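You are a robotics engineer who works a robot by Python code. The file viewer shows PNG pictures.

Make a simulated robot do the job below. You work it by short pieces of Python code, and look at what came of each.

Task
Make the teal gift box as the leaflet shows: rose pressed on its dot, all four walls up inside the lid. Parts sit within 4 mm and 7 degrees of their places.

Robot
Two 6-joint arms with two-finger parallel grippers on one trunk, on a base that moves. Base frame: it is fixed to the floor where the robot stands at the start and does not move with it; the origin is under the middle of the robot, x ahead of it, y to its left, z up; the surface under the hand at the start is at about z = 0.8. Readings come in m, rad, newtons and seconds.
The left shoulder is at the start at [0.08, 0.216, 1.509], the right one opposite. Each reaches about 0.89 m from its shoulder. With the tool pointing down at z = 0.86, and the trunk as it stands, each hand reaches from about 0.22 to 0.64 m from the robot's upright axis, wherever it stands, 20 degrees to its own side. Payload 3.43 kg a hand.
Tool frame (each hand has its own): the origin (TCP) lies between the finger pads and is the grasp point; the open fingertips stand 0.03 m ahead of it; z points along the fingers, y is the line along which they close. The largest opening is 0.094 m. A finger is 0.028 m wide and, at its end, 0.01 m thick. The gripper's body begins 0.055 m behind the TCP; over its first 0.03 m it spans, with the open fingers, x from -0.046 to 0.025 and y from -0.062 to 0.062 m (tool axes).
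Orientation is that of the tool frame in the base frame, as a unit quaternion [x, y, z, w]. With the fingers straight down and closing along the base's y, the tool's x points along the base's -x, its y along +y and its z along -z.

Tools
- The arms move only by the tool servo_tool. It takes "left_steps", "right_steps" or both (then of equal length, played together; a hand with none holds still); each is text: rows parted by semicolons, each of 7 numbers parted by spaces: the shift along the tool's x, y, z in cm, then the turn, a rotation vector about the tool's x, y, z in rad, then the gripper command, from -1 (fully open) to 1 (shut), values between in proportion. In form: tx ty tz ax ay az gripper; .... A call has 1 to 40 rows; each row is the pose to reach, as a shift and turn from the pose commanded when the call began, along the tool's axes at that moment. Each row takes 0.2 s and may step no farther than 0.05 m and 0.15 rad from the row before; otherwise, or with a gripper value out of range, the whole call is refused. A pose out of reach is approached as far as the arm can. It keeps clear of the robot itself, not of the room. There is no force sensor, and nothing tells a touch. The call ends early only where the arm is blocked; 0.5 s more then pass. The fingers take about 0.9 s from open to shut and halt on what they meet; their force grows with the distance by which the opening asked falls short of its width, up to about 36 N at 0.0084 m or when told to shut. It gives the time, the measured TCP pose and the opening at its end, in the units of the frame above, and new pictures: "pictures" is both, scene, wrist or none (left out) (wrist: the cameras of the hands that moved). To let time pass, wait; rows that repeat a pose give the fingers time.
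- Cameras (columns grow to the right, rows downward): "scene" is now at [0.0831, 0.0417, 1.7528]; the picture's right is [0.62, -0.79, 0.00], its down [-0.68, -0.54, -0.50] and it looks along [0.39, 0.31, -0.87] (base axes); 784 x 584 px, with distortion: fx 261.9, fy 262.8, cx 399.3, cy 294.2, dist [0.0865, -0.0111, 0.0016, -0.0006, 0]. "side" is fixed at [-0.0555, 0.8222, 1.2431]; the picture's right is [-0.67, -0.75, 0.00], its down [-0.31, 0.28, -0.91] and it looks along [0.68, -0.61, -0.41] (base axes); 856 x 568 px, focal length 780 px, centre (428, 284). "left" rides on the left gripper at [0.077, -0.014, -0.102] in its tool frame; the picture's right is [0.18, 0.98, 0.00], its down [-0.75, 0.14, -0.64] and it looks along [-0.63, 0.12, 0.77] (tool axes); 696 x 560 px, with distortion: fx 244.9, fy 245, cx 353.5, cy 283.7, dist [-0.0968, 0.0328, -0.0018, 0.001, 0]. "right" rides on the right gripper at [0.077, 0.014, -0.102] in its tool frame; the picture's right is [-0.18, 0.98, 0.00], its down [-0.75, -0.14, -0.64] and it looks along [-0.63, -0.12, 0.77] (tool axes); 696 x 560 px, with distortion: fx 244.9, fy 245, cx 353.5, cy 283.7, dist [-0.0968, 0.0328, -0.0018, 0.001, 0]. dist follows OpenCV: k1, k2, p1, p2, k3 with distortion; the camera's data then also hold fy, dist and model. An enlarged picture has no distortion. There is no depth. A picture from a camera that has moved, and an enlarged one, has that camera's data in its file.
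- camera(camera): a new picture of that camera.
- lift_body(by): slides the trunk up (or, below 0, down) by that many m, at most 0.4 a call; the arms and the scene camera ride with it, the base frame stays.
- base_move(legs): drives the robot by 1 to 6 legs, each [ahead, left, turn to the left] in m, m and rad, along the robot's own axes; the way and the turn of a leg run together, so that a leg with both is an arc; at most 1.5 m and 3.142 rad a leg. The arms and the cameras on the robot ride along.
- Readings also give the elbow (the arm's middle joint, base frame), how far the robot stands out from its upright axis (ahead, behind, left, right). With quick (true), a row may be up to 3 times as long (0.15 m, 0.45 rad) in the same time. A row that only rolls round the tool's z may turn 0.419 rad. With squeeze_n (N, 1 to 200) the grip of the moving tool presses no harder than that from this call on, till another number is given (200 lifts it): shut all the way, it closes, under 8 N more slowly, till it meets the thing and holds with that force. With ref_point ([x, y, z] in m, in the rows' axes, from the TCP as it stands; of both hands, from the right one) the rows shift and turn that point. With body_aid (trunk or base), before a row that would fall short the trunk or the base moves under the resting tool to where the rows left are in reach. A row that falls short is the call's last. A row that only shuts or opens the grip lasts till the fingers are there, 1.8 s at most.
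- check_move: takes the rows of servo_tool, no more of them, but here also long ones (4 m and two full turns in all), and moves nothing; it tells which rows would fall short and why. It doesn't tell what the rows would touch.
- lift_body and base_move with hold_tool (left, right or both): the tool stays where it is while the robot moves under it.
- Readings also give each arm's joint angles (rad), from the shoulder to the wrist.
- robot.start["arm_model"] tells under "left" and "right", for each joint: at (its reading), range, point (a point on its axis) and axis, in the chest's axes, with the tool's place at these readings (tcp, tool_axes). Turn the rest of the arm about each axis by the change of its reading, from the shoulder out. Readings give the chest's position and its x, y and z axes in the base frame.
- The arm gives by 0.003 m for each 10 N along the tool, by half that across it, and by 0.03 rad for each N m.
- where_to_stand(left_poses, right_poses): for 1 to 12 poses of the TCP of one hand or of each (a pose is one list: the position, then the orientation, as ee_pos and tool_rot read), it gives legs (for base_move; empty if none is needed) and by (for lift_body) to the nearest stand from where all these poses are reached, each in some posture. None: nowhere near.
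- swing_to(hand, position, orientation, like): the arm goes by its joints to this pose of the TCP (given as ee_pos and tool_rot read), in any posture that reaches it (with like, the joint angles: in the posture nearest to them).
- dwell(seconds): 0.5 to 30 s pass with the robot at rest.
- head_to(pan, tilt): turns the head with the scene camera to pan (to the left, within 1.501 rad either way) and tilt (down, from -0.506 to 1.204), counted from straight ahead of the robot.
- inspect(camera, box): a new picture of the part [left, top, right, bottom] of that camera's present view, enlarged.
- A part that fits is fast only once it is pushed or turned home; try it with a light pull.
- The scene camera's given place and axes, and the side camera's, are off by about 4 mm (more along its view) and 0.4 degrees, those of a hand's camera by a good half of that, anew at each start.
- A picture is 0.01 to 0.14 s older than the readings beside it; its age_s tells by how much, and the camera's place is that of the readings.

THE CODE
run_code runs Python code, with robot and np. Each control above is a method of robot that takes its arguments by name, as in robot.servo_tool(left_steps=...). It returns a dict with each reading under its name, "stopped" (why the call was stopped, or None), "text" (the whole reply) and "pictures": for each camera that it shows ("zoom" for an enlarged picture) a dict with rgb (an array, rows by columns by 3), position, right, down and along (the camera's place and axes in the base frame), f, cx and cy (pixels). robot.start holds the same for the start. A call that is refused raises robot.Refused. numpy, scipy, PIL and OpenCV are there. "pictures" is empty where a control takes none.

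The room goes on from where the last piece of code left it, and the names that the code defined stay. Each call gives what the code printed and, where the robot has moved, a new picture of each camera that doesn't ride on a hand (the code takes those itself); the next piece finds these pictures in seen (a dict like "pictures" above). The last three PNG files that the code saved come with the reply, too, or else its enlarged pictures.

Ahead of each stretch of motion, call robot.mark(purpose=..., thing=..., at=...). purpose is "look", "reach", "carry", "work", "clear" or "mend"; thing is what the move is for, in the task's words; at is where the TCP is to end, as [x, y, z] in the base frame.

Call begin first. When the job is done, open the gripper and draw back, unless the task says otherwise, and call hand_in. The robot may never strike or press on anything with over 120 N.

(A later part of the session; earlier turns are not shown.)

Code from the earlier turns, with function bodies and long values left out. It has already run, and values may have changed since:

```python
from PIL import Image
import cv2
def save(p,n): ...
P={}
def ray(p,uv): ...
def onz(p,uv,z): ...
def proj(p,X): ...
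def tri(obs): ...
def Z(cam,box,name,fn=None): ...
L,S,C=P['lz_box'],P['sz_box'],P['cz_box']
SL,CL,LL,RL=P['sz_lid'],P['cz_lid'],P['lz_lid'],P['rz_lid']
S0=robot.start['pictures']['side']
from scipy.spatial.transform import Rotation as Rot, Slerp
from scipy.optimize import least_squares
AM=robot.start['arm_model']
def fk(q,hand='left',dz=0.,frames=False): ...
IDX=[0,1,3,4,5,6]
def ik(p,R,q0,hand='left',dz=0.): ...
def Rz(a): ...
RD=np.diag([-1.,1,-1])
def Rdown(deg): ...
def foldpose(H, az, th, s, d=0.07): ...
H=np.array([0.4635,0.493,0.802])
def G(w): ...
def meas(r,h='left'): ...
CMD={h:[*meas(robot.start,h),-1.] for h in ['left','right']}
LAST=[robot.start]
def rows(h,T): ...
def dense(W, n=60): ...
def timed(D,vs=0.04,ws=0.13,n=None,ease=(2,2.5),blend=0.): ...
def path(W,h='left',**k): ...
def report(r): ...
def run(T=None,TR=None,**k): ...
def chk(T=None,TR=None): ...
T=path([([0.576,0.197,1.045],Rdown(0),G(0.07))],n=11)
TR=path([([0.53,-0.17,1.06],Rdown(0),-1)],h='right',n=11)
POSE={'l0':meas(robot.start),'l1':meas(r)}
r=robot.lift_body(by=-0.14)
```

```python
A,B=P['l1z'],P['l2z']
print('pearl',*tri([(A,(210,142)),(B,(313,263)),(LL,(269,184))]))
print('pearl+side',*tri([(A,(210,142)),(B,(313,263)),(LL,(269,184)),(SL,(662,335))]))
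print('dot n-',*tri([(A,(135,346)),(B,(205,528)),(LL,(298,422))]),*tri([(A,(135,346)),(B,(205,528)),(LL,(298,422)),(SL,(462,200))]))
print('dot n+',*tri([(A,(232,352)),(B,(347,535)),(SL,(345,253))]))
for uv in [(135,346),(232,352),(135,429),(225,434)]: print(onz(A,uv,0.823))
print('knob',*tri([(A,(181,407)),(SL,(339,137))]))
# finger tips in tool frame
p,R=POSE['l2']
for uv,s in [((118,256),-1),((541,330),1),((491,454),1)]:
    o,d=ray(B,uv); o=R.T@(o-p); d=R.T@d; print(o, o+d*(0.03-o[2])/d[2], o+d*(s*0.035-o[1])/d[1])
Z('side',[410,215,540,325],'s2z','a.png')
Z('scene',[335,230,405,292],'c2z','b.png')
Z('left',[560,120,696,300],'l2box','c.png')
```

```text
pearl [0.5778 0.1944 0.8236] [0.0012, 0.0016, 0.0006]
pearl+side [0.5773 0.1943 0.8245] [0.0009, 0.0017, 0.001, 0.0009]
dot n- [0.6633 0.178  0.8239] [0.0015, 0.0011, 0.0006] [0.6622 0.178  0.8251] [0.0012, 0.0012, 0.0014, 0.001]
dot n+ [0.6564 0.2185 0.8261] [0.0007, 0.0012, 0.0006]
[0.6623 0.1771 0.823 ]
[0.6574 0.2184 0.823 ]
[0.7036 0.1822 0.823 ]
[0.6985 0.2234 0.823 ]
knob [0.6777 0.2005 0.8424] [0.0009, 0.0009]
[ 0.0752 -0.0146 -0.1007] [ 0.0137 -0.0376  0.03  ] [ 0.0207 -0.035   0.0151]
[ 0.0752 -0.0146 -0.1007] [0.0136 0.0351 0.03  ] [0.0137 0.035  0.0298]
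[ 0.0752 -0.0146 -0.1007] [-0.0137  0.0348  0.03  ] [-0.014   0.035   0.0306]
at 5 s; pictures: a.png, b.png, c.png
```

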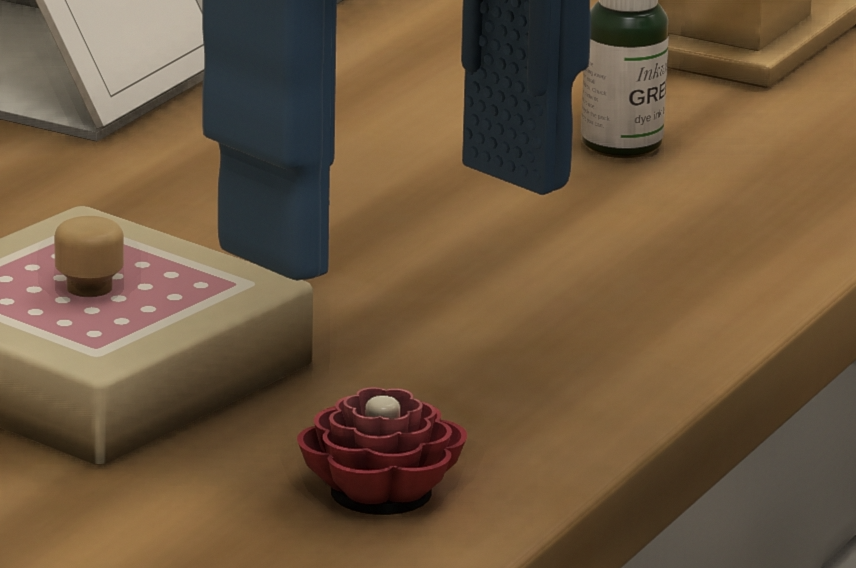

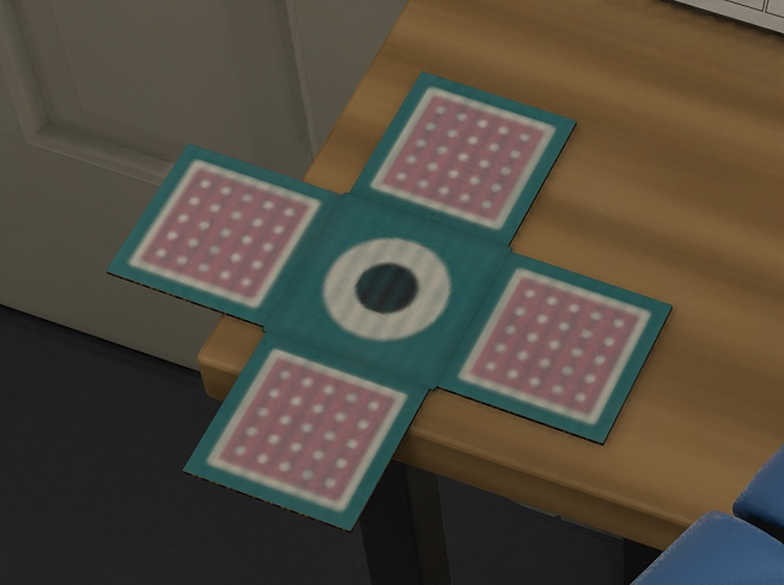

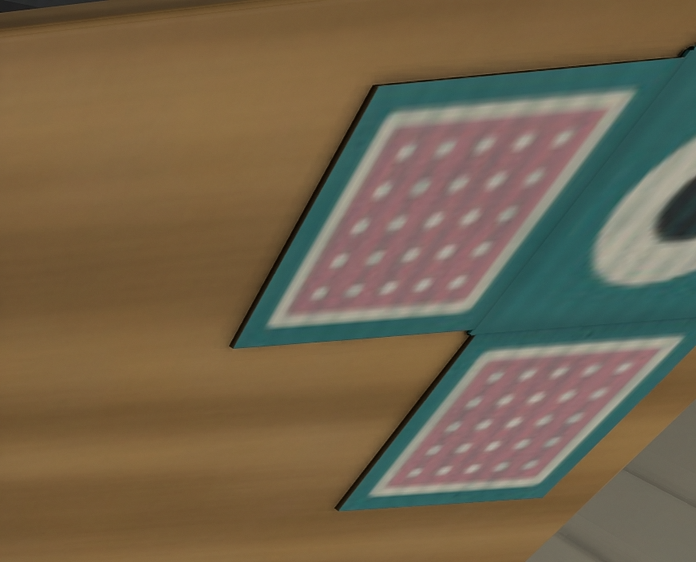

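```python
def camR(p): return np.stack([p['right'],p['down'],p['along']],1)
for k in ['l0','l1','l2']:
    p,R=POSE[k]; print(k,R.T@(P[k]['position']-p),R.T@P[k]['along'],R.T@P[k]['right'])
S2,C2,B2=P['s2z'],P['c2z'],P['l2box']
OBS=[] # (camtype,posekey,pic,uv,pointname)
def add(name,*os):
    for t,k,p,uv in os: OBS.append((t,k,p,uv,name))
l0=lambda uv,p=L:('L','l0',p,uv); l1=lambda uv,p=A:('L','l1',p,uv); l2=lambda uv,p=B:('L','l2',p,uv); sd=lambda uv,p=S:('S',None,p,uv); sc=lambda uv,p=C2:('C',None,p,uv)
add('near_-y',l0((239,60)),sd((790,311)),sc((351,530)),sc((302,451),C))
add('near_+y',l0((431,40)),sd((644,444)),sc((183,471)))
add('-y_near',l0((93,278)),sd((729,124)),sc((603,442)),sc((499,380),C),l2((377,86),B2))
add('-y_far',l0((128,426)),sd((561,65)),sc((672,305)),sc((553,266),C),l2((235,348),B2))
add('+y_near',l0((597,232)),sd((254,498)),sc((107,271)))
add('+y_far',l0((571,390)),sd((68,407)),sc((188,144)))
add('far_-y',l0((286,535)),sd((253,98)),sc((576,122)),sc((478,113),C),l2((340,510),B2))
add('far_+y',l0((415,527)),sd((91,201)),sc((423,71)),l2((544,497),B2))
add('dot',l0((345,335)),sd((428,253)),sc((387,289)),sc((329,253),C))
add('pearl',l1((210,142)),l2((313,263)),l0((269,184),LL),sd((662,335),SL),sc((281,433),CL))
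add('ld_n-',l1((135,346)),l2((205,528)),l0((298,422),LL),sd((462,200),SL))
add('ld_n+',l1((232,352)),l2((347,535)),sd((345,253),SL),sc((337,268),CL))
add('ld_f+',l1((225,434)),sd((217,206),SL),sc((378,198),CL))
# tool-fixed points: (camtype,posekey,pic,uv,tool xyz)
TOBS=[('L','l2',B,(541,330),[.0138,.035,.03]),('L','l2',B,(491,454),[-.0138,.035,.03]),('L','l2',B,(118,256),[.0138,-.035,.03]),
      ('S','l2',S2,(463,166),[-.0138,-.035,.03]),('S','l2',S2,(543,193),[.0138,-.035,.03]),('S','l2',S2,(328,273),[.0138,.035,.03])]
def corr(p,c,e=None):
    q=dict(p); R=camR(p); pos=np.array(p['position'])+R@c[:3]; R=R@Rot.from_rotvec(c[3:]).as_matrix()
    q['position']=pos; q['right'],q['down'],q['along']=R.T; return q
def pin(p,X):
    c=camR(p).T@(X-p['position']); return np.array([p['f']*c[0]/c[2]+p['cx'],p['f']*c[1]/c[2]+p['cy']])
def BA():
    names=sorted({o[4] for o in OBS}); keys=sorted({o[1] for o in OBS+TOBS if o[1]})
    X0=np.array([tri([(o[2],o[3]) for o in OBS if o[4]==n])[0] for n in names])
    def un(x): return dict(zip('LSC',x[:18].reshape(3,6))),dict(zip(keys,x[18:18+6*len(keys)].reshape(-1,6))),dict(zip(names,x[18+6*len(keys):].reshape(-1,3)))
    def f(x):
        c,e,X=un(x); r=[]
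        def cam(t,k,p):
            q=corr(p,c[t])
            if t=='L':
                Q=Rot.from_rotvec(e[k][3:]).as_matrix(); p0=POSE[k][0]
                q['position']=p0+e[k][:3]+Q@(q['position']-p0)
                for a in ['right','down','along']: q[a]=Q@q[a]
            return q
        for t,k,p,uv,n in OBS: r+=list((pin(cam(t,k,p),X[n])-uv)/1.5)
        for t,k,p,uv,xt in TOBS:
            p0,R0=POSE[k]; Xw=p0+e[k][:3]+Rot.from_rotvec(e[k][3:]).as_matrix()@R0@np.array(xt)
            r+=list((pin(cam(t,k,p),Xw)-uv)/3.)
        r+=list(c['L']/[.002,.002,.002,.004,.004,.004])
        for t in 'SC': r+=list(c[t]/[.004,.004,.006,.007,.007,.007])
        for k in keys: r+=list(e[k]/[.0005,.0005,.0005,.003,.003,.003])
        fl=[X[n][2] for n in names if n[:2] in('ne','-y','+y','fa','do')]
        r+=list((np.array(fl)-np.mean(fl))/0.0005)
        return np.array(r)
    s=least_squares(f,np.r_[np.zeros(18+6*len(keys)),X0.ravel()],loss='soft_l1',x_scale=1e-3)
    c,e,X=un(s.x); print('rms',np.sqrt(np.mean(s.fun**2)),'max',np.abs(s.fun).max())
    for d in (c,e,X):
        for k,v in d.items(): print(k,v)
    return c,e,X
CAL,EE,XX=BA()
```

```text
l0 [ 0.0772 -0.0124 -0.1017] [-0.6316  0.1206  0.7659] [ 0.1841  0.9829 -0.0031]
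l1 [ 0.0772 -0.0147 -0.1022] [-0.6303  0.1173  0.7676] [0.1841 0.9828 0.001 ]
l2 [ 0.0752 -0.0146 -0.1007] [-0.6315  0.1178  0.7665] [0.1838 0.983  0.0003]
rms 0.4828473919574534 max 2.737236097305915
L [ 0.0006 -0.0007  0.0019 -0.0038  0.0013 -0.0001]
S [-0.0021 -0.0002 -0.0044 -0.0023 -0.0022 -0.0006]
C [ 0.0018 -0.001  -0.0018 -0.0018  0.0074  0.0007]
l0 [ 0.0001 -0.0003  0.     -0.001   0.0001  0.0008]
l1 [ 0.0003  0.0002  0.0001  0.002  -0.0043  0.0007]
l2 [-0.0005  0.     -0.0002 -0.0003  0.001  -0.0018]
+y_far [0.5059 0.62   0.7999]
+y_near [0.4368 0.5999 0.8001]
-y_far [0.5656 0.4082 0.8002]
-y_near [0.4964 0.3882 0.8   ]
dot [0.5005 0.5042 0.8002]
far_+y [0.5973 0.5687 0.8001]
far_-y [0.6168 0.4995 0.8001]
ld_f+ [0.7013 0.2257 0.8224]
ld_n+ [0.6603 0.2206 0.8224]
ld_n- [0.6656 0.1794 0.8222]
near_+y [0.3854 0.5088 0.8   ]
near_-y [0.4051 0.4393 0.7999]
pearl [0.5798 0.1959 0.8221]
at 5 s; pictures: none, as the robot has not moved
```

```python
T=path([([0.579,0.1955,0.835],Rdown(0),G(0.062))],vs=0.025)
T+=[(T[-1][0],T[-1][1],1.0)]
r=run(T,squeeze_n=18,pictures='none')
POSE['l3']=meas(r)
Z('left',[290,170,430,310],'l3z','a.png')
Z('side',[400,240,530,335],'s3z','b.png')
```

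```text
t 6.9 stopped stopped in row 6 (left hand): the arm was blocked; the commanded pose is now the measured one | L [0.5774 0.1957 0.8545] err mm [-1.6  0.2 19.5] rot deg [-0.23  0.34  0.11] w 0.0629 q [-0.038, 0.41, 0.0, 1.3, 0.003, -1.716, 0.042] chest z 1.3699
time: 6.9
left_ee_pos: [0.5774, 0.1957, 0.8545]
left_tool_rot: [-0.001, 1.0, -0.002, -0.003]
left_grip_width: 0.0629
left_joint angles: [-0.038, 0.41, 0.0, 1.3, 0.003, -1.716, 0.042]
left_elbow: [0.2566, 0.2063, 1.0519]
right_ee_pos: [0.5314, -0.1695, 0.9221]
right_tool_rot: [0.0, 1.0, 0.0, 0.0]
right_grip_width: 0.0943
right_joint angles: [-0.099, 0.312, 0.0, 1.662, 0.0, -1.976, 0.099]
right_elbow: [0.2258, -0.1994, 1.0355]
left joints allow a turn about the tool's z of: [2.967, -2.967]
trunk travel left (down, up): [-0.701, 0.139]
robot x, y, heading: [-0.0001, -0.0046, 0.001]
stands out: [0.624, 0.332, 0.305, 0.304]
chest position: [0.0004, 0.0, 1.3699]
chest axes: [[1.0, 0.0, -0.0004], [0.0, 1.0, 0.0], [0.0004, 0.0, 1.0]]
head pan, tilt: [0.667, 1.051]
stopped in row 6 (left hand): the arm was blocked; the commanded pose is now the measured one
at 7 s; pictures: scene, side, a.png, b.png
```

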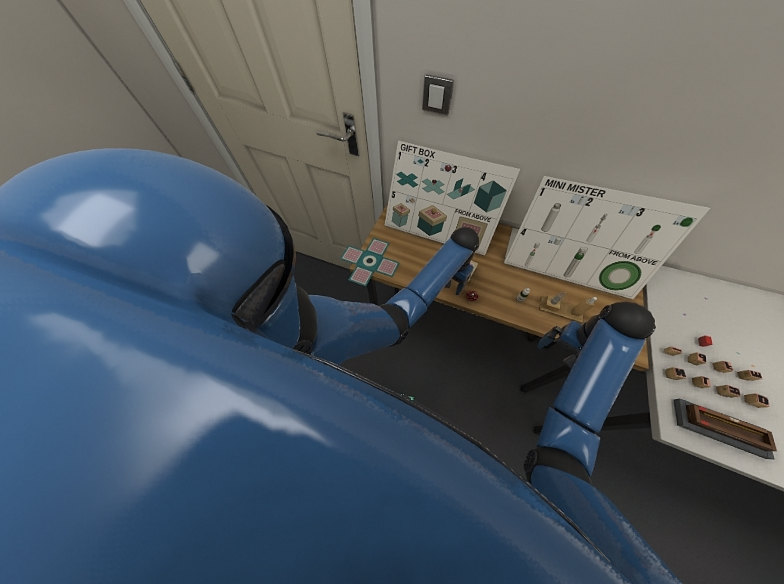

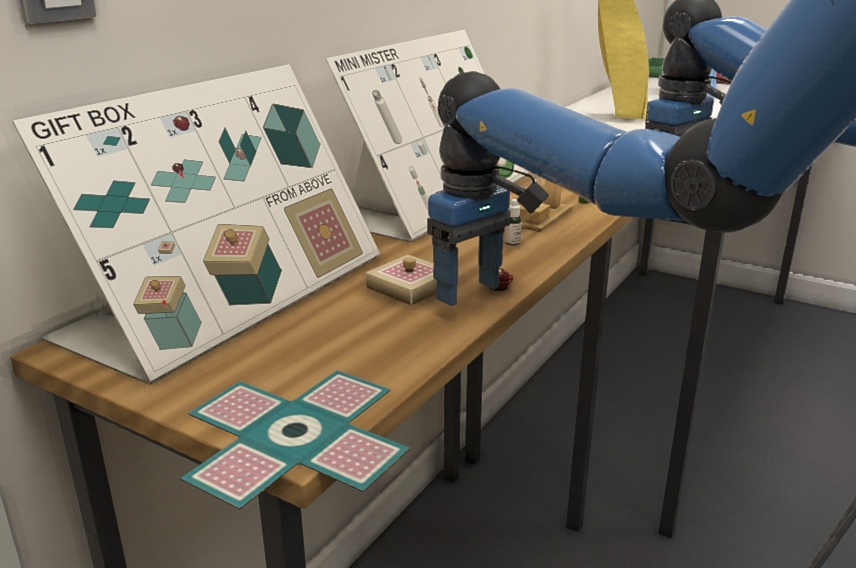

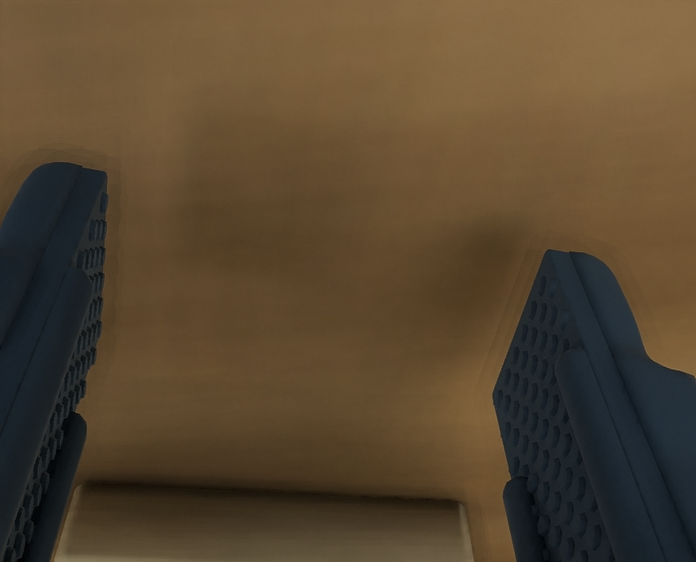

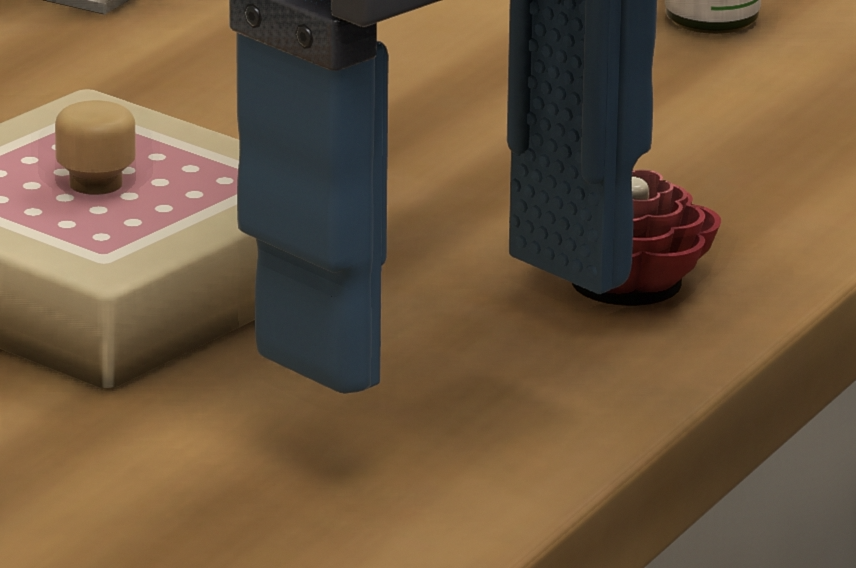

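```python
for t in T: print(t[0],round(t[2],3),Rot.from_matrix(t[1]).as_quat())
CMD['left']=[*meas(r),G(0.062)]
print({k:v for k,v in r.items() if k not in('text','pictures')})
P['l3']=robot.camera(camera='left')['pictures']['left']; save(P['l3'],'a.png')
Z('left',[130,130,330,290],'l3r','b.png')
Z('scene',[440,260,510,320],'c3z','c.png')
```

```text
[0.5762 0.1969 0.9003] -0.478 [0. 1. 0. 0.]
[0.5768 0.1966 0.8863] -0.444 [0. 1. 0. 0.]
[0.5776 0.1962 0.8676] -0.399 [0. 1. 0. 0.]
[0.5784 0.1958 0.8499] -0.355 [0. 1. 0. 0.]
[0.5788 0.1956 0.8387] -0.328 [0. 1. 0. 0.]
[0.579  0.1955 0.835 ] -0.319 [0. 1. 0. 0.]
[0.579  0.1955 0.835 ] 1.0 [0. 1. 0. 0.]
{'stopped': 'stopped in row 6 (left hand): the arm was blocked; the commanded pose is now the measured one', 'time': 6.9, 'left_ee_pos': [0.5774, 0.1957, 0.8545], 'left_tool_rot': [-0.001, 1.0, -0.002, -0.003], 'left_grip_width': 0.0629, 'left_joint angles': [-0.038, 0.41, 0.0, 1.3, 0.003, -1.716, 0.042], 'left_elbow': [0.2566, 0.2063, 1.0519], 'right_ee_pos': [0.5314, -0.1695, 0.9221], 'right_tool_rot': [0.0, 1.0, 0.0, 0.0], 'right_grip_width': 0.0943, 'right_joint angles': [-0.099, 0.312, 0.0, 1.662, 0.0, -1.976, 0.099], 'right_elbow': [0.2258, -0.1994, 1.0355], "left joints allow a turn about the tool's z of": [2.967, -2.967], 'trunk travel left (down, up)': [-0.701, 0.139], 'robot x, y, heading': [-0.0001, -0.0046, 0.001], 'stands out': [0.624, 0.332, 0.305, 0.304], 'chest position': [0.0004, 0.0, 1.3699], 'chest axes': [[1.0, 0.0, -0.0004], [0.0, 1.0, 0.0], [0.0004, 0.0, 1.0]], 'head pan, tilt': [0.667, 1.051], 'stopped in row 6 (left hand)': 'the arm was blocked; the commanded pose is now the measured one'}
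at 7 s; pictures: a.png, b.png, c.png
```

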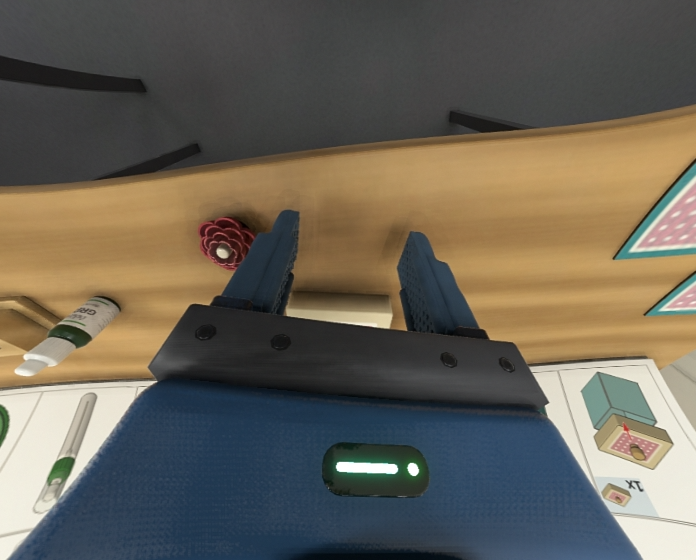

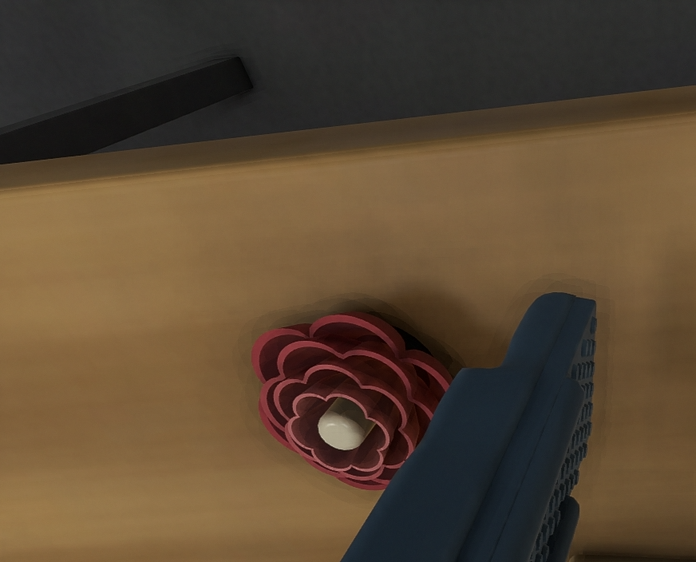

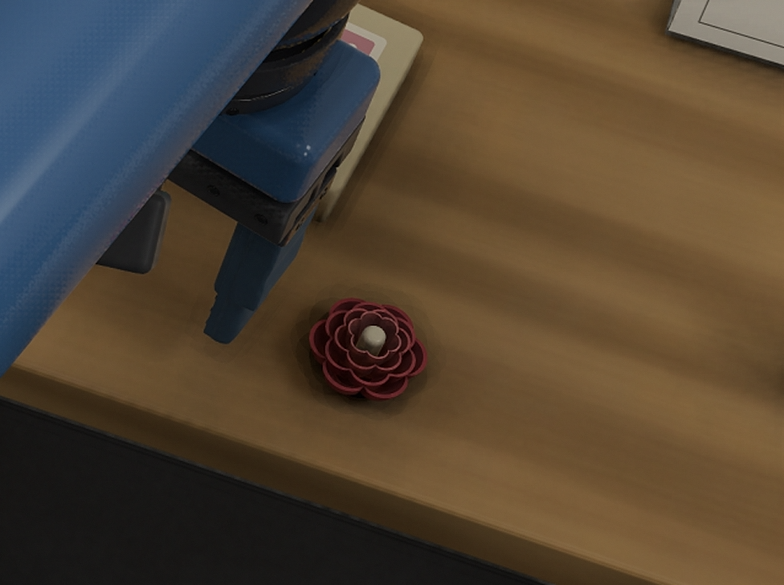

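```python
cS=lambda p:corr(p,CAL['S']); cL=lambda p:corr(p,CAL['L']); cC=lambda p:corr(p,CAL['C'])
print('pearl',*tri([(cL(P['l3r']),(341,430)),(cC(P['c3z']),(373,335)),(cS(P['s3z']),(634,189))]))
print(onz(cL(P['l3r']),(341,430),0.8225),onz(cC(P['c3z']),(373,335),0.8225),onz(cS(P['s3z']),(634,189),0.8225))
print('foot',onz(cS(P['s3z']),(627,287),0.799), 'before',onz(cS(SL),(661,432),0.799))
print('lid dot',pin(cS(P['s3z']),XX['ld_n+']),'seen (101,237)')
s_now=robot.camera(camera='side')['pictures']['side']
d=np.abs(cv2.GaussianBlur(s_now['rgb'].astype(float),(5,5),0)-cv2.GaussianBlur(S0['rgb'].astype(float),(5,5),0)).max(2)
Image.fromarray(np.clip(d*4,0,255).astype(np.uint8)).save('a.png')
```

```text
pearl [0.6009 0.1142 0.8226] [0.0004, 0.0004, 0.0007]
[0.6012 0.1145 0.8225] [0.6014 0.1143 0.8225] [0.6002 0.114  0.8225]
foot [0.5994 0.1159 0.799 ] before [0.5782 0.1975 0.799 ]
lid dot [101.658  236.5231] seen (101,237)
at 7 s; pictures: a.png
```

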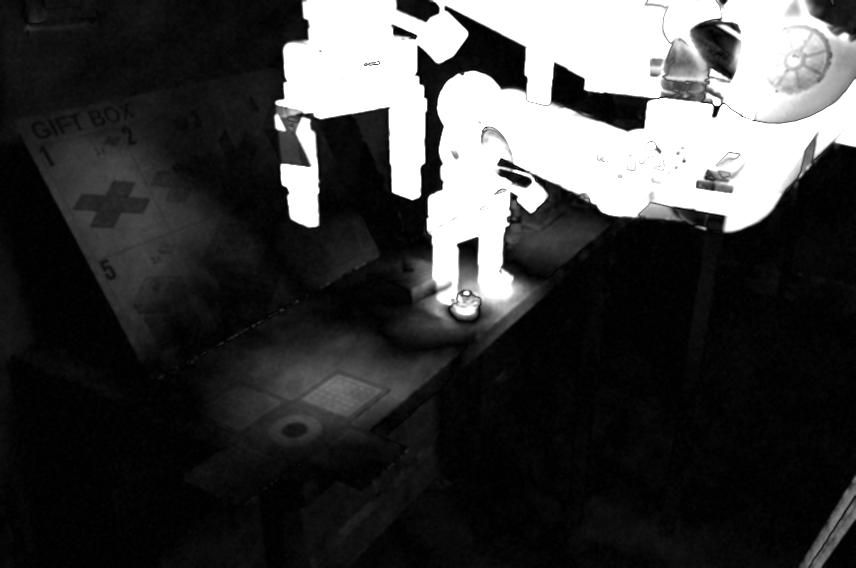

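```python
robot.mark(purpose='mend',thing='rose',at=[0.6005,0.1145,0.835])
g=G(0.075)
T=path([([0.579,0.192,0.882],Rdown(0),g),([0.6005,0.1145,0.882],Rdown(0),g),([0.6005,0.1145,0.868],Rdown(0),g)],vs=0.025,blend=0.5)
T=[(p,R,g) for p,R,_ in T]
r=run(T,pictures='none'); POSE['l4']=meas(r)
Z('left',[280,160,440,310],'l4z','a.png')
Z('side',[440,215,570,320],'s4z','b.png')
```

```text
t 8.8 stopped None | L [0.6013 0.115  0.8676] err mm [ 0.8  0.5 -0.4] rot deg [0.23 0.   0.11] w 0.0752 q [-0.194, 0.515, 0.0, 1.175, -0.003, -1.689, 0.195] chest z 1.3699
at 9 s; pictures: scene, side, a.png, b.png
```

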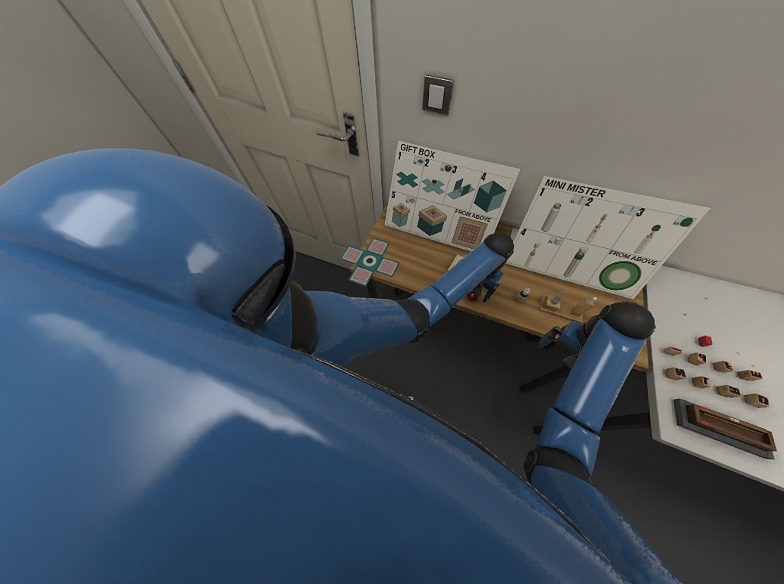

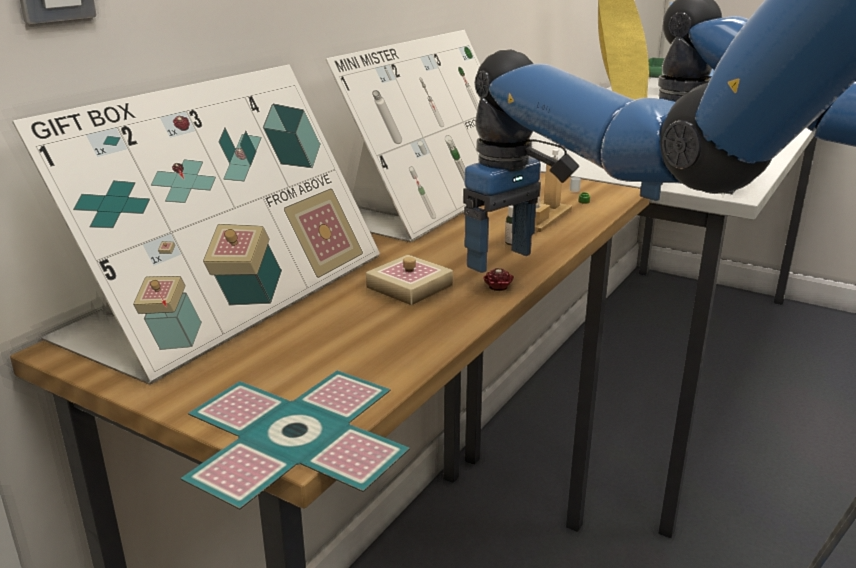

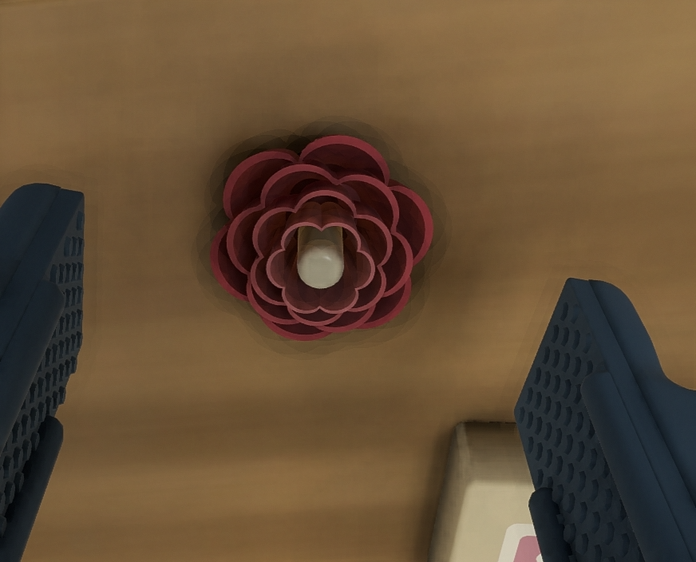

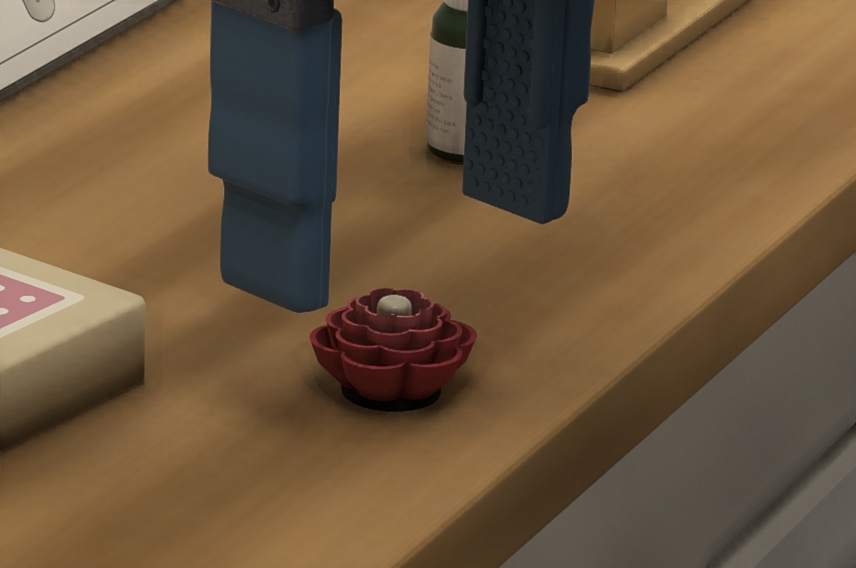

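```python
print(tri([(cL(P['l4z']),(321,265)),(cS(P['s4z']),(394,306))]))
robot.mark(purpose='reach',thing='rose',at=[0.6005,0.1145,0.835])
T=path([([0.6005,0.1145,0.835],Rdown(0),g)],vs=0.012)
r=run(T,pictures='none')
if not r['stopped']:
    r=run([(T[-1][0],T[-1][1],1.0)],squeeze_n=18,pictures='none')
POSE['l5']=meas(r)
Z('left',[280,160,440,310],'l5z','a.png')
Z('side',[440,215,570,320],'s5z','b.png')
```

```text
(array([0.6   , 0.1146, 0.8224]), [0.0008, 0.0008])
t 10.5 stopped None | L [0.6008 0.1149 0.8346] err mm [ 0.3  0.4 -0.4] rot deg [0.23 0.   0.11] w 0.0752 q [-0.194, 0.52, 0.0, 1.063, -0.003, -1.583, 0.195] chest z 1.3699
t 12.5 stopped None | L [0.6018 0.1154 0.8367] err mm [1.3 0.9 1.7] rot deg [0.23 0.11 0.11] w 0.0375 q [-0.192, 0.52, 0.0, 1.063, -0.003, -1.585, 0.194] chest z 1.3699
at 13 s; pictures: scene, side, a.png, b.png
```

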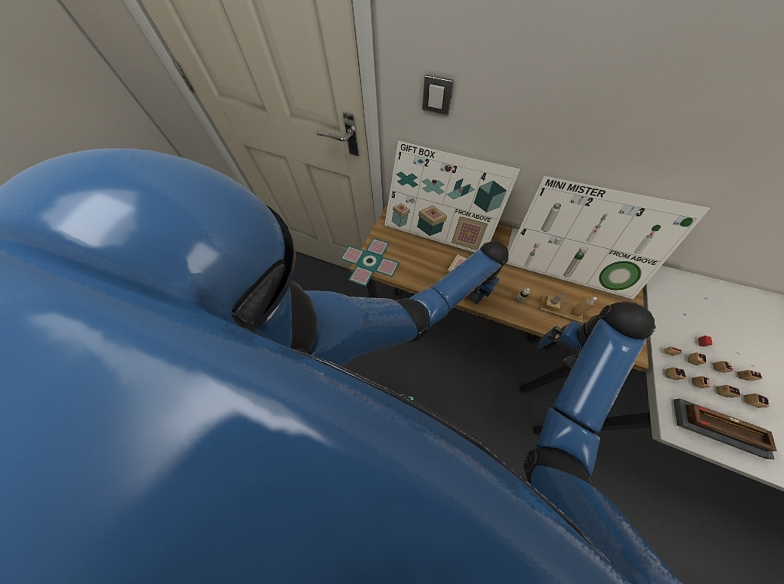

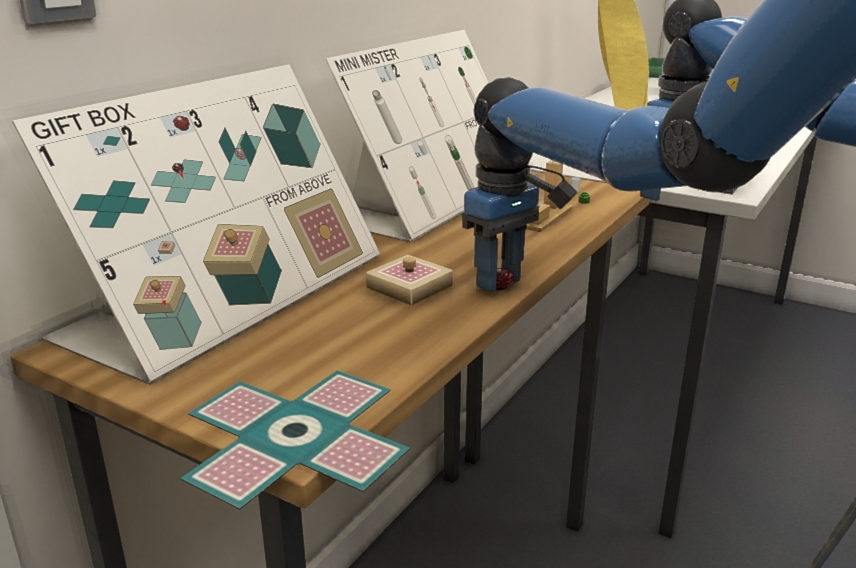

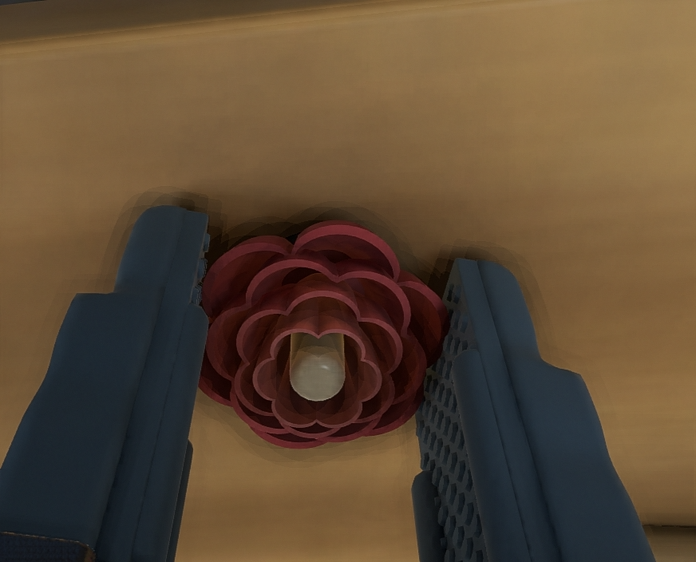

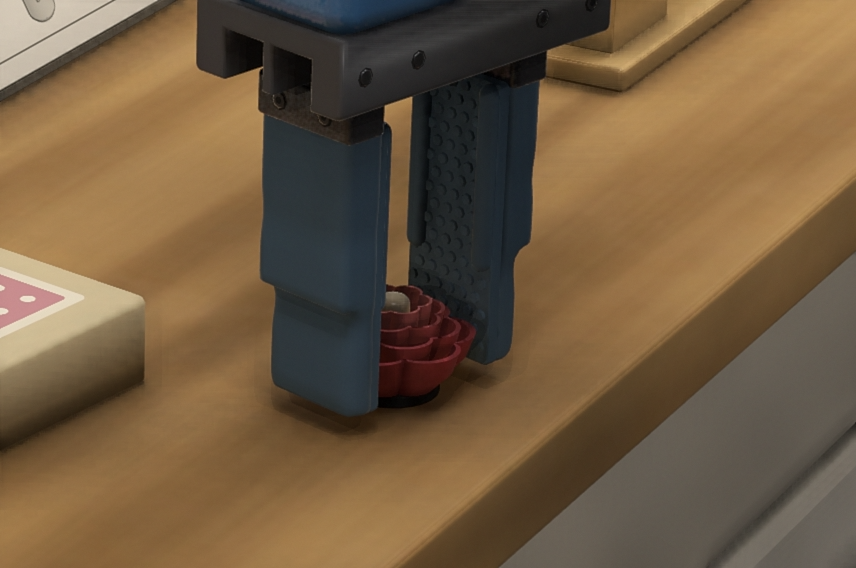

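```python
X,res=tri([(cL(P['l5z']),(317,373)),(cS(P['s5z']),(394,303))]); print(X,res, X-CMD['left'][0])
robot.mark(purpose='carry',thing='rose',at=[0.5,0.504,0.837])
W=[([0.597,0.125,0.885],Rdown(5),1.),([0.505,0.485,0.885],Rdown(101),1.),([0.5,0.504,0.852],Rdown(106),1.)]
T=path(W,vs=0.04,ws=0.14,blend=0.8)
print(len(T))
r=run(T,pictures='none'); POSE['l6']=meas(r)
P['l6']=robot.camera(camera='left')['pictures']['left']; save(P['l6'],'c.png')
Z('left',[240,120,480,320],'l6z','a.png')
Z('side',[220,360,372,470],'s6z','b.png')
```

```text
[0.601  0.1144 0.8232] [0.0001, 0.0001] [ 0.0005 -0.0001 -0.0118]
17
t 16.3 stopped None | L [0.4989 0.5051 0.8541] err mm [-1.1  1.1  2.1] rot deg [ 0.09 -0.07 -0.06] w 0.0375 q [0.602, 0.443, 0.0, 1.246, 0.0, -1.688, 1.244] chest z 1.3699
at 16 s; pictures: scene, side, c.png, a.png, b.png
```

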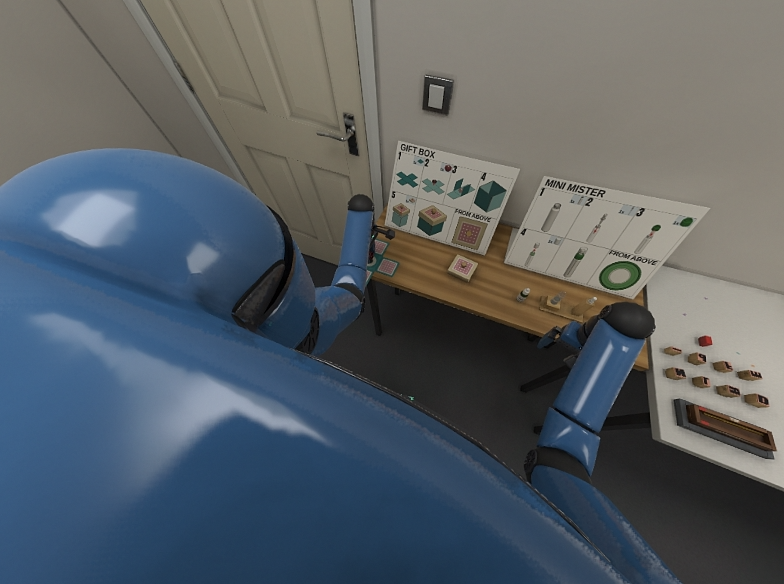

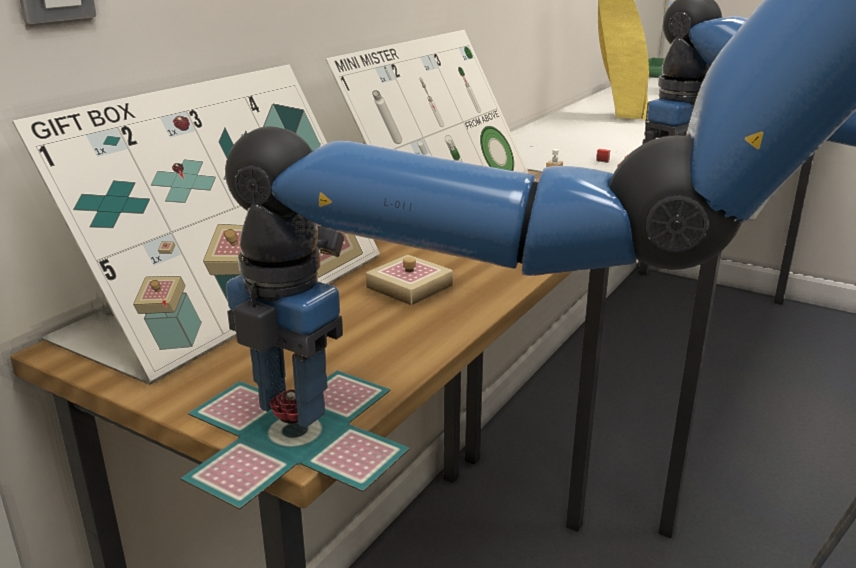

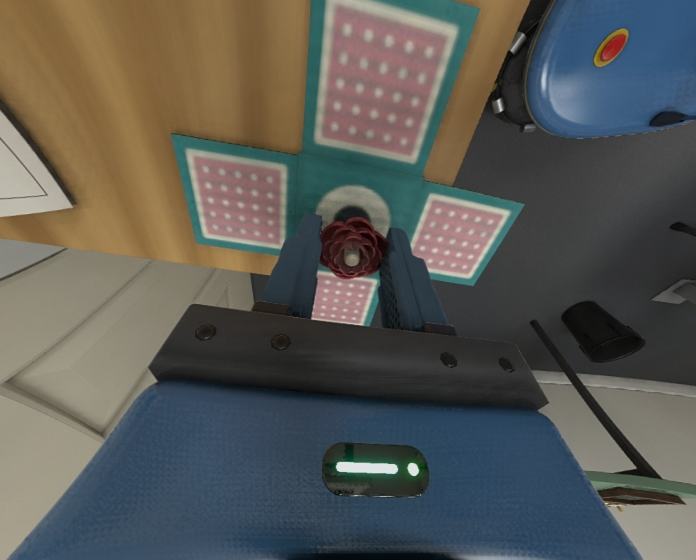

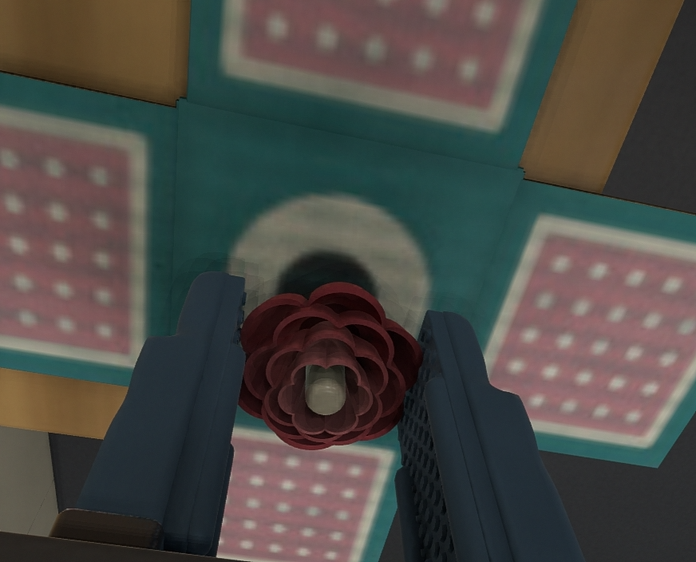

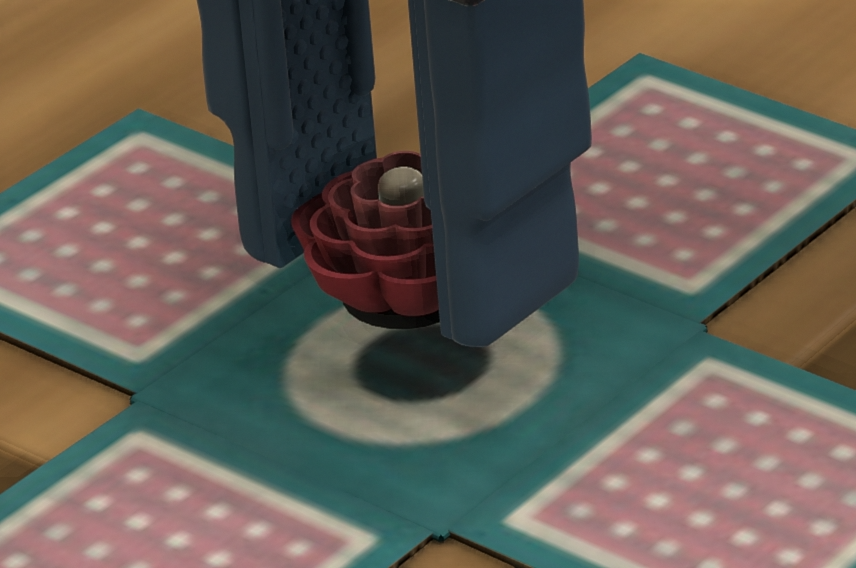

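```python
L6,S6=P['l6z'],P['s6z']
l6=lambda uv,p=L6:('L','l6',p,uv)
add('pearl6',l6((326,396)),sd((401,186),S6))
add('near_-y',l6((690,230))) if False else None
add('near_+y',l6((659,467)))
add('dobn-',l6((524,169)),sd((707,329),S6),sc((436,388)))
add('dobf-',l6((178,99)),l2((471,335),B2),sc((511,247)))
add('dot',sd((423,364),S6))
add('pearl4',('L','l4',P['l4z'],(321,265)),sd((394,306),P['s4z']),('L','l3',P['l3r'],(341,430)),sc((373,335),P['c3z']))
TOBS+=[('S','l4',P['s4z'],(464,192),[-.0138,-.0376,.03]),('S','l4',P['s4z'],(543,223),[.0138,-.0376,.03])]
CAL,EE,XX=BA()
print('rose-dot',XX['pearl6']-XX['dot'])
print('pearl in tool',POSE['l6'][1].T@(XX['pearl6']-CMD['left'][0]))
print('base mid', (XX['dobn-']+XX['dobf-'])/2, np.linalg.norm(XX['dobn-']-XX['dobf-']))
```

```text
rms 0.5546935665973547 max 2.2834214333144964
L [ 0.0005 -0.0004  0.0031 -0.0022  0.0017 -0.0002]
S [-0.0008 -0.0007 -0.0012 -0.0031 -0.0034 -0.0009]
C [ 0.0019 -0.0009  0.0007 -0.002   0.0076  0.0007]
l0 [ 0.0001 -0.0008 -0.0001 -0.0019  0.0006  0.0013]
l1 [ 0.0003  0.0002  0.0001  0.0021 -0.0032  0.0008]
l2 [-0.0008  0.0001 -0.0002  0.0004  0.0014 -0.0009]
l3 [-0.0003 -0.0002 -0.0001  0.0001  0.0004 -0.001 ]
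l4 [ 0.0003 -0.      0.0008  0.0001 -0.0007 -0.0006]
l6 [ 0.0001  0.0006 -0.0001  0.0005 -0.0009  0.0001]
+y_far [0.5057 0.6186 0.8   ]
+y_near [0.4367 0.5986 0.8003]
-y_far [0.5653 0.4076 0.8002]
-y_near [0.4964 0.3877 0.8001]
dobf- [0.5481 0.4771 0.8001]
dobn- [0.4751 0.4561 0.7998]
dot [0.5004 0.5033 0.8003]
far_+y [0.5968 0.5676 0.8001]
far_-y [0.6164 0.4986 0.8001]
ld_f+ [0.701  0.2257 0.8221]
ld_n+ [0.66   0.2207 0.8222]
ld_n- [0.6653 0.1797 0.8219]
near_+y [0.3854 0.5077 0.8003]
near_-y [0.4053 0.4386 0.8   ]
pearl [0.5798 0.1961 0.8219]
pearl4 [0.6011 0.1145 0.8219]
pearl6 [0.4996 0.5051 0.8407]
rose-dot [-0.0007  0.0018  0.0404]
pearl in tool [-0.0011  0.0001  0.0113]
base mid [0.5116 0.4666 0.7999] 0.07592990224029632
at 16 s; pictures: none, as the robot has not moved
```

```python
robot.mark(purpose='work',thing='rose',at=[0.5006,0.5025,0.8305])
T=path([([0.5006,0.5025,0.843],Rdown(106),1.),([0.5006,0.5025,0.8305],Rdown(106),1.)],vs=0.006,ease=(1,2))
r=run(T,pictures='none'); POSE['l7']=meas(r)
Z('left',[240,120,480,320],'l7z','a.png')
Z('side',[220,360,372,470],'s7z','b.png')
```

```text
t 17.7 stopped None | L [0.5005 0.5025 0.8357] err mm [-0.1  0.   5.2] rot deg [ 0.37 -0.28  0.26] w 0.0375 q [0.599, 0.445, 0.0, 1.183, -0.002, -1.623, 1.253] chest z 1.3689
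at 18 s; pictures: scene, side, a.png, b.png
```

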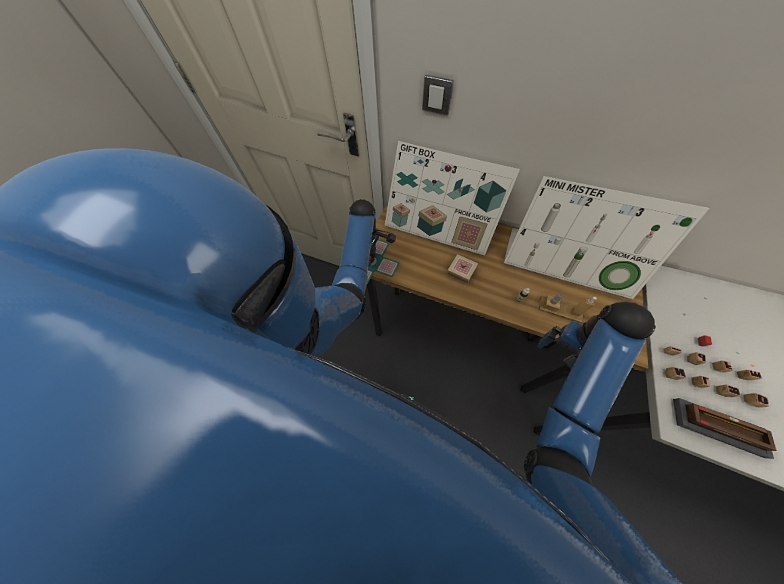

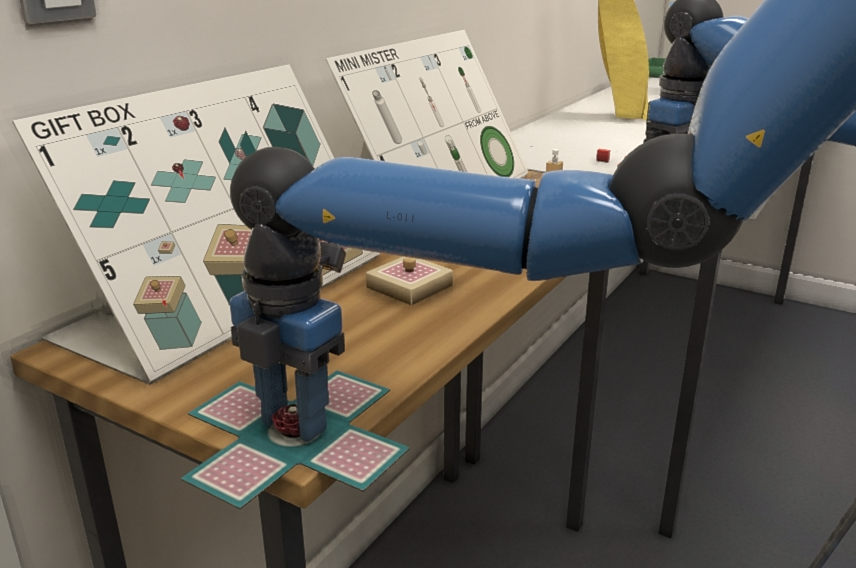

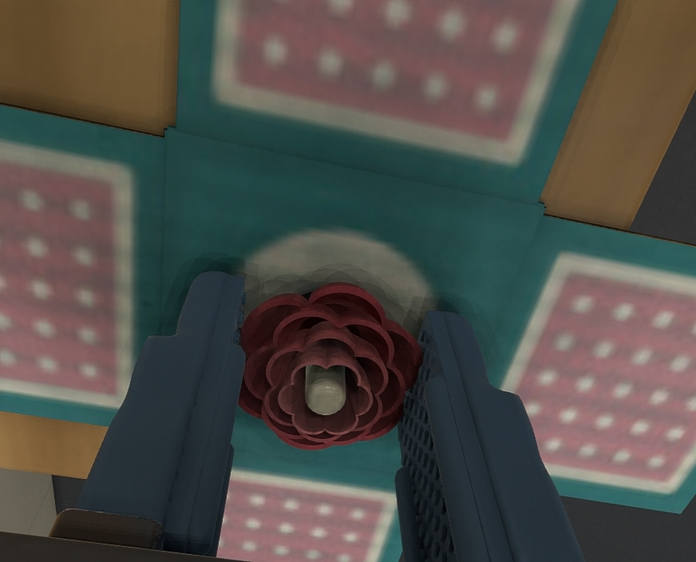

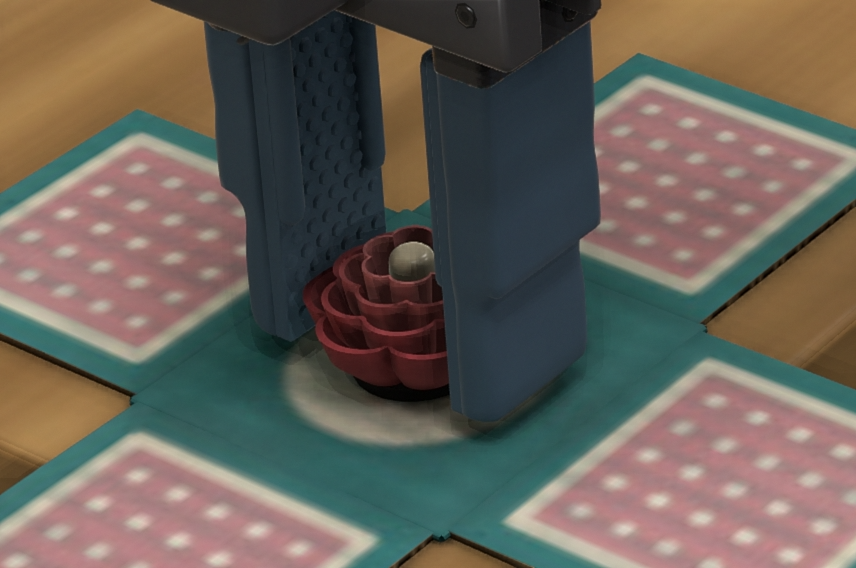

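```python
X,res=tri([(cL(P['l7z']),(326,396)),(cS(P['s7z']),(412,261))]); print(X,res,X-XX['dot'])
robot.mark(purpose='work',thing='rose',at=[0.5006,0.5025,0.841])
T=path([([0.5006,0.5025,0.841],Rdown(106),1.)],vs=0.006,ease=(1,1))
r=run(T,pictures='none'); POSE['l8']=meas(r)
Z('left',[240,120,480,320],'l8z','a.png')
Z('side',[160,350,430,530],'s8z','b.png')
```

```text
[0.5015 0.5036 0.8229] [0.0003, 0.0003] [0.0011 0.0002 0.0226]
t 18.8 stopped None | L [0.5006 0.5025 0.843 ] err mm [-0.  0.  2.] rot deg [ 0.27 -0.21  0.01] w 0.0375 q [0.6, 0.442, 0.0, 1.213, 0.0, -1.649, 1.251] chest z 1.3691
at 19 s; pictures: scene, side, a.png, b.png
```

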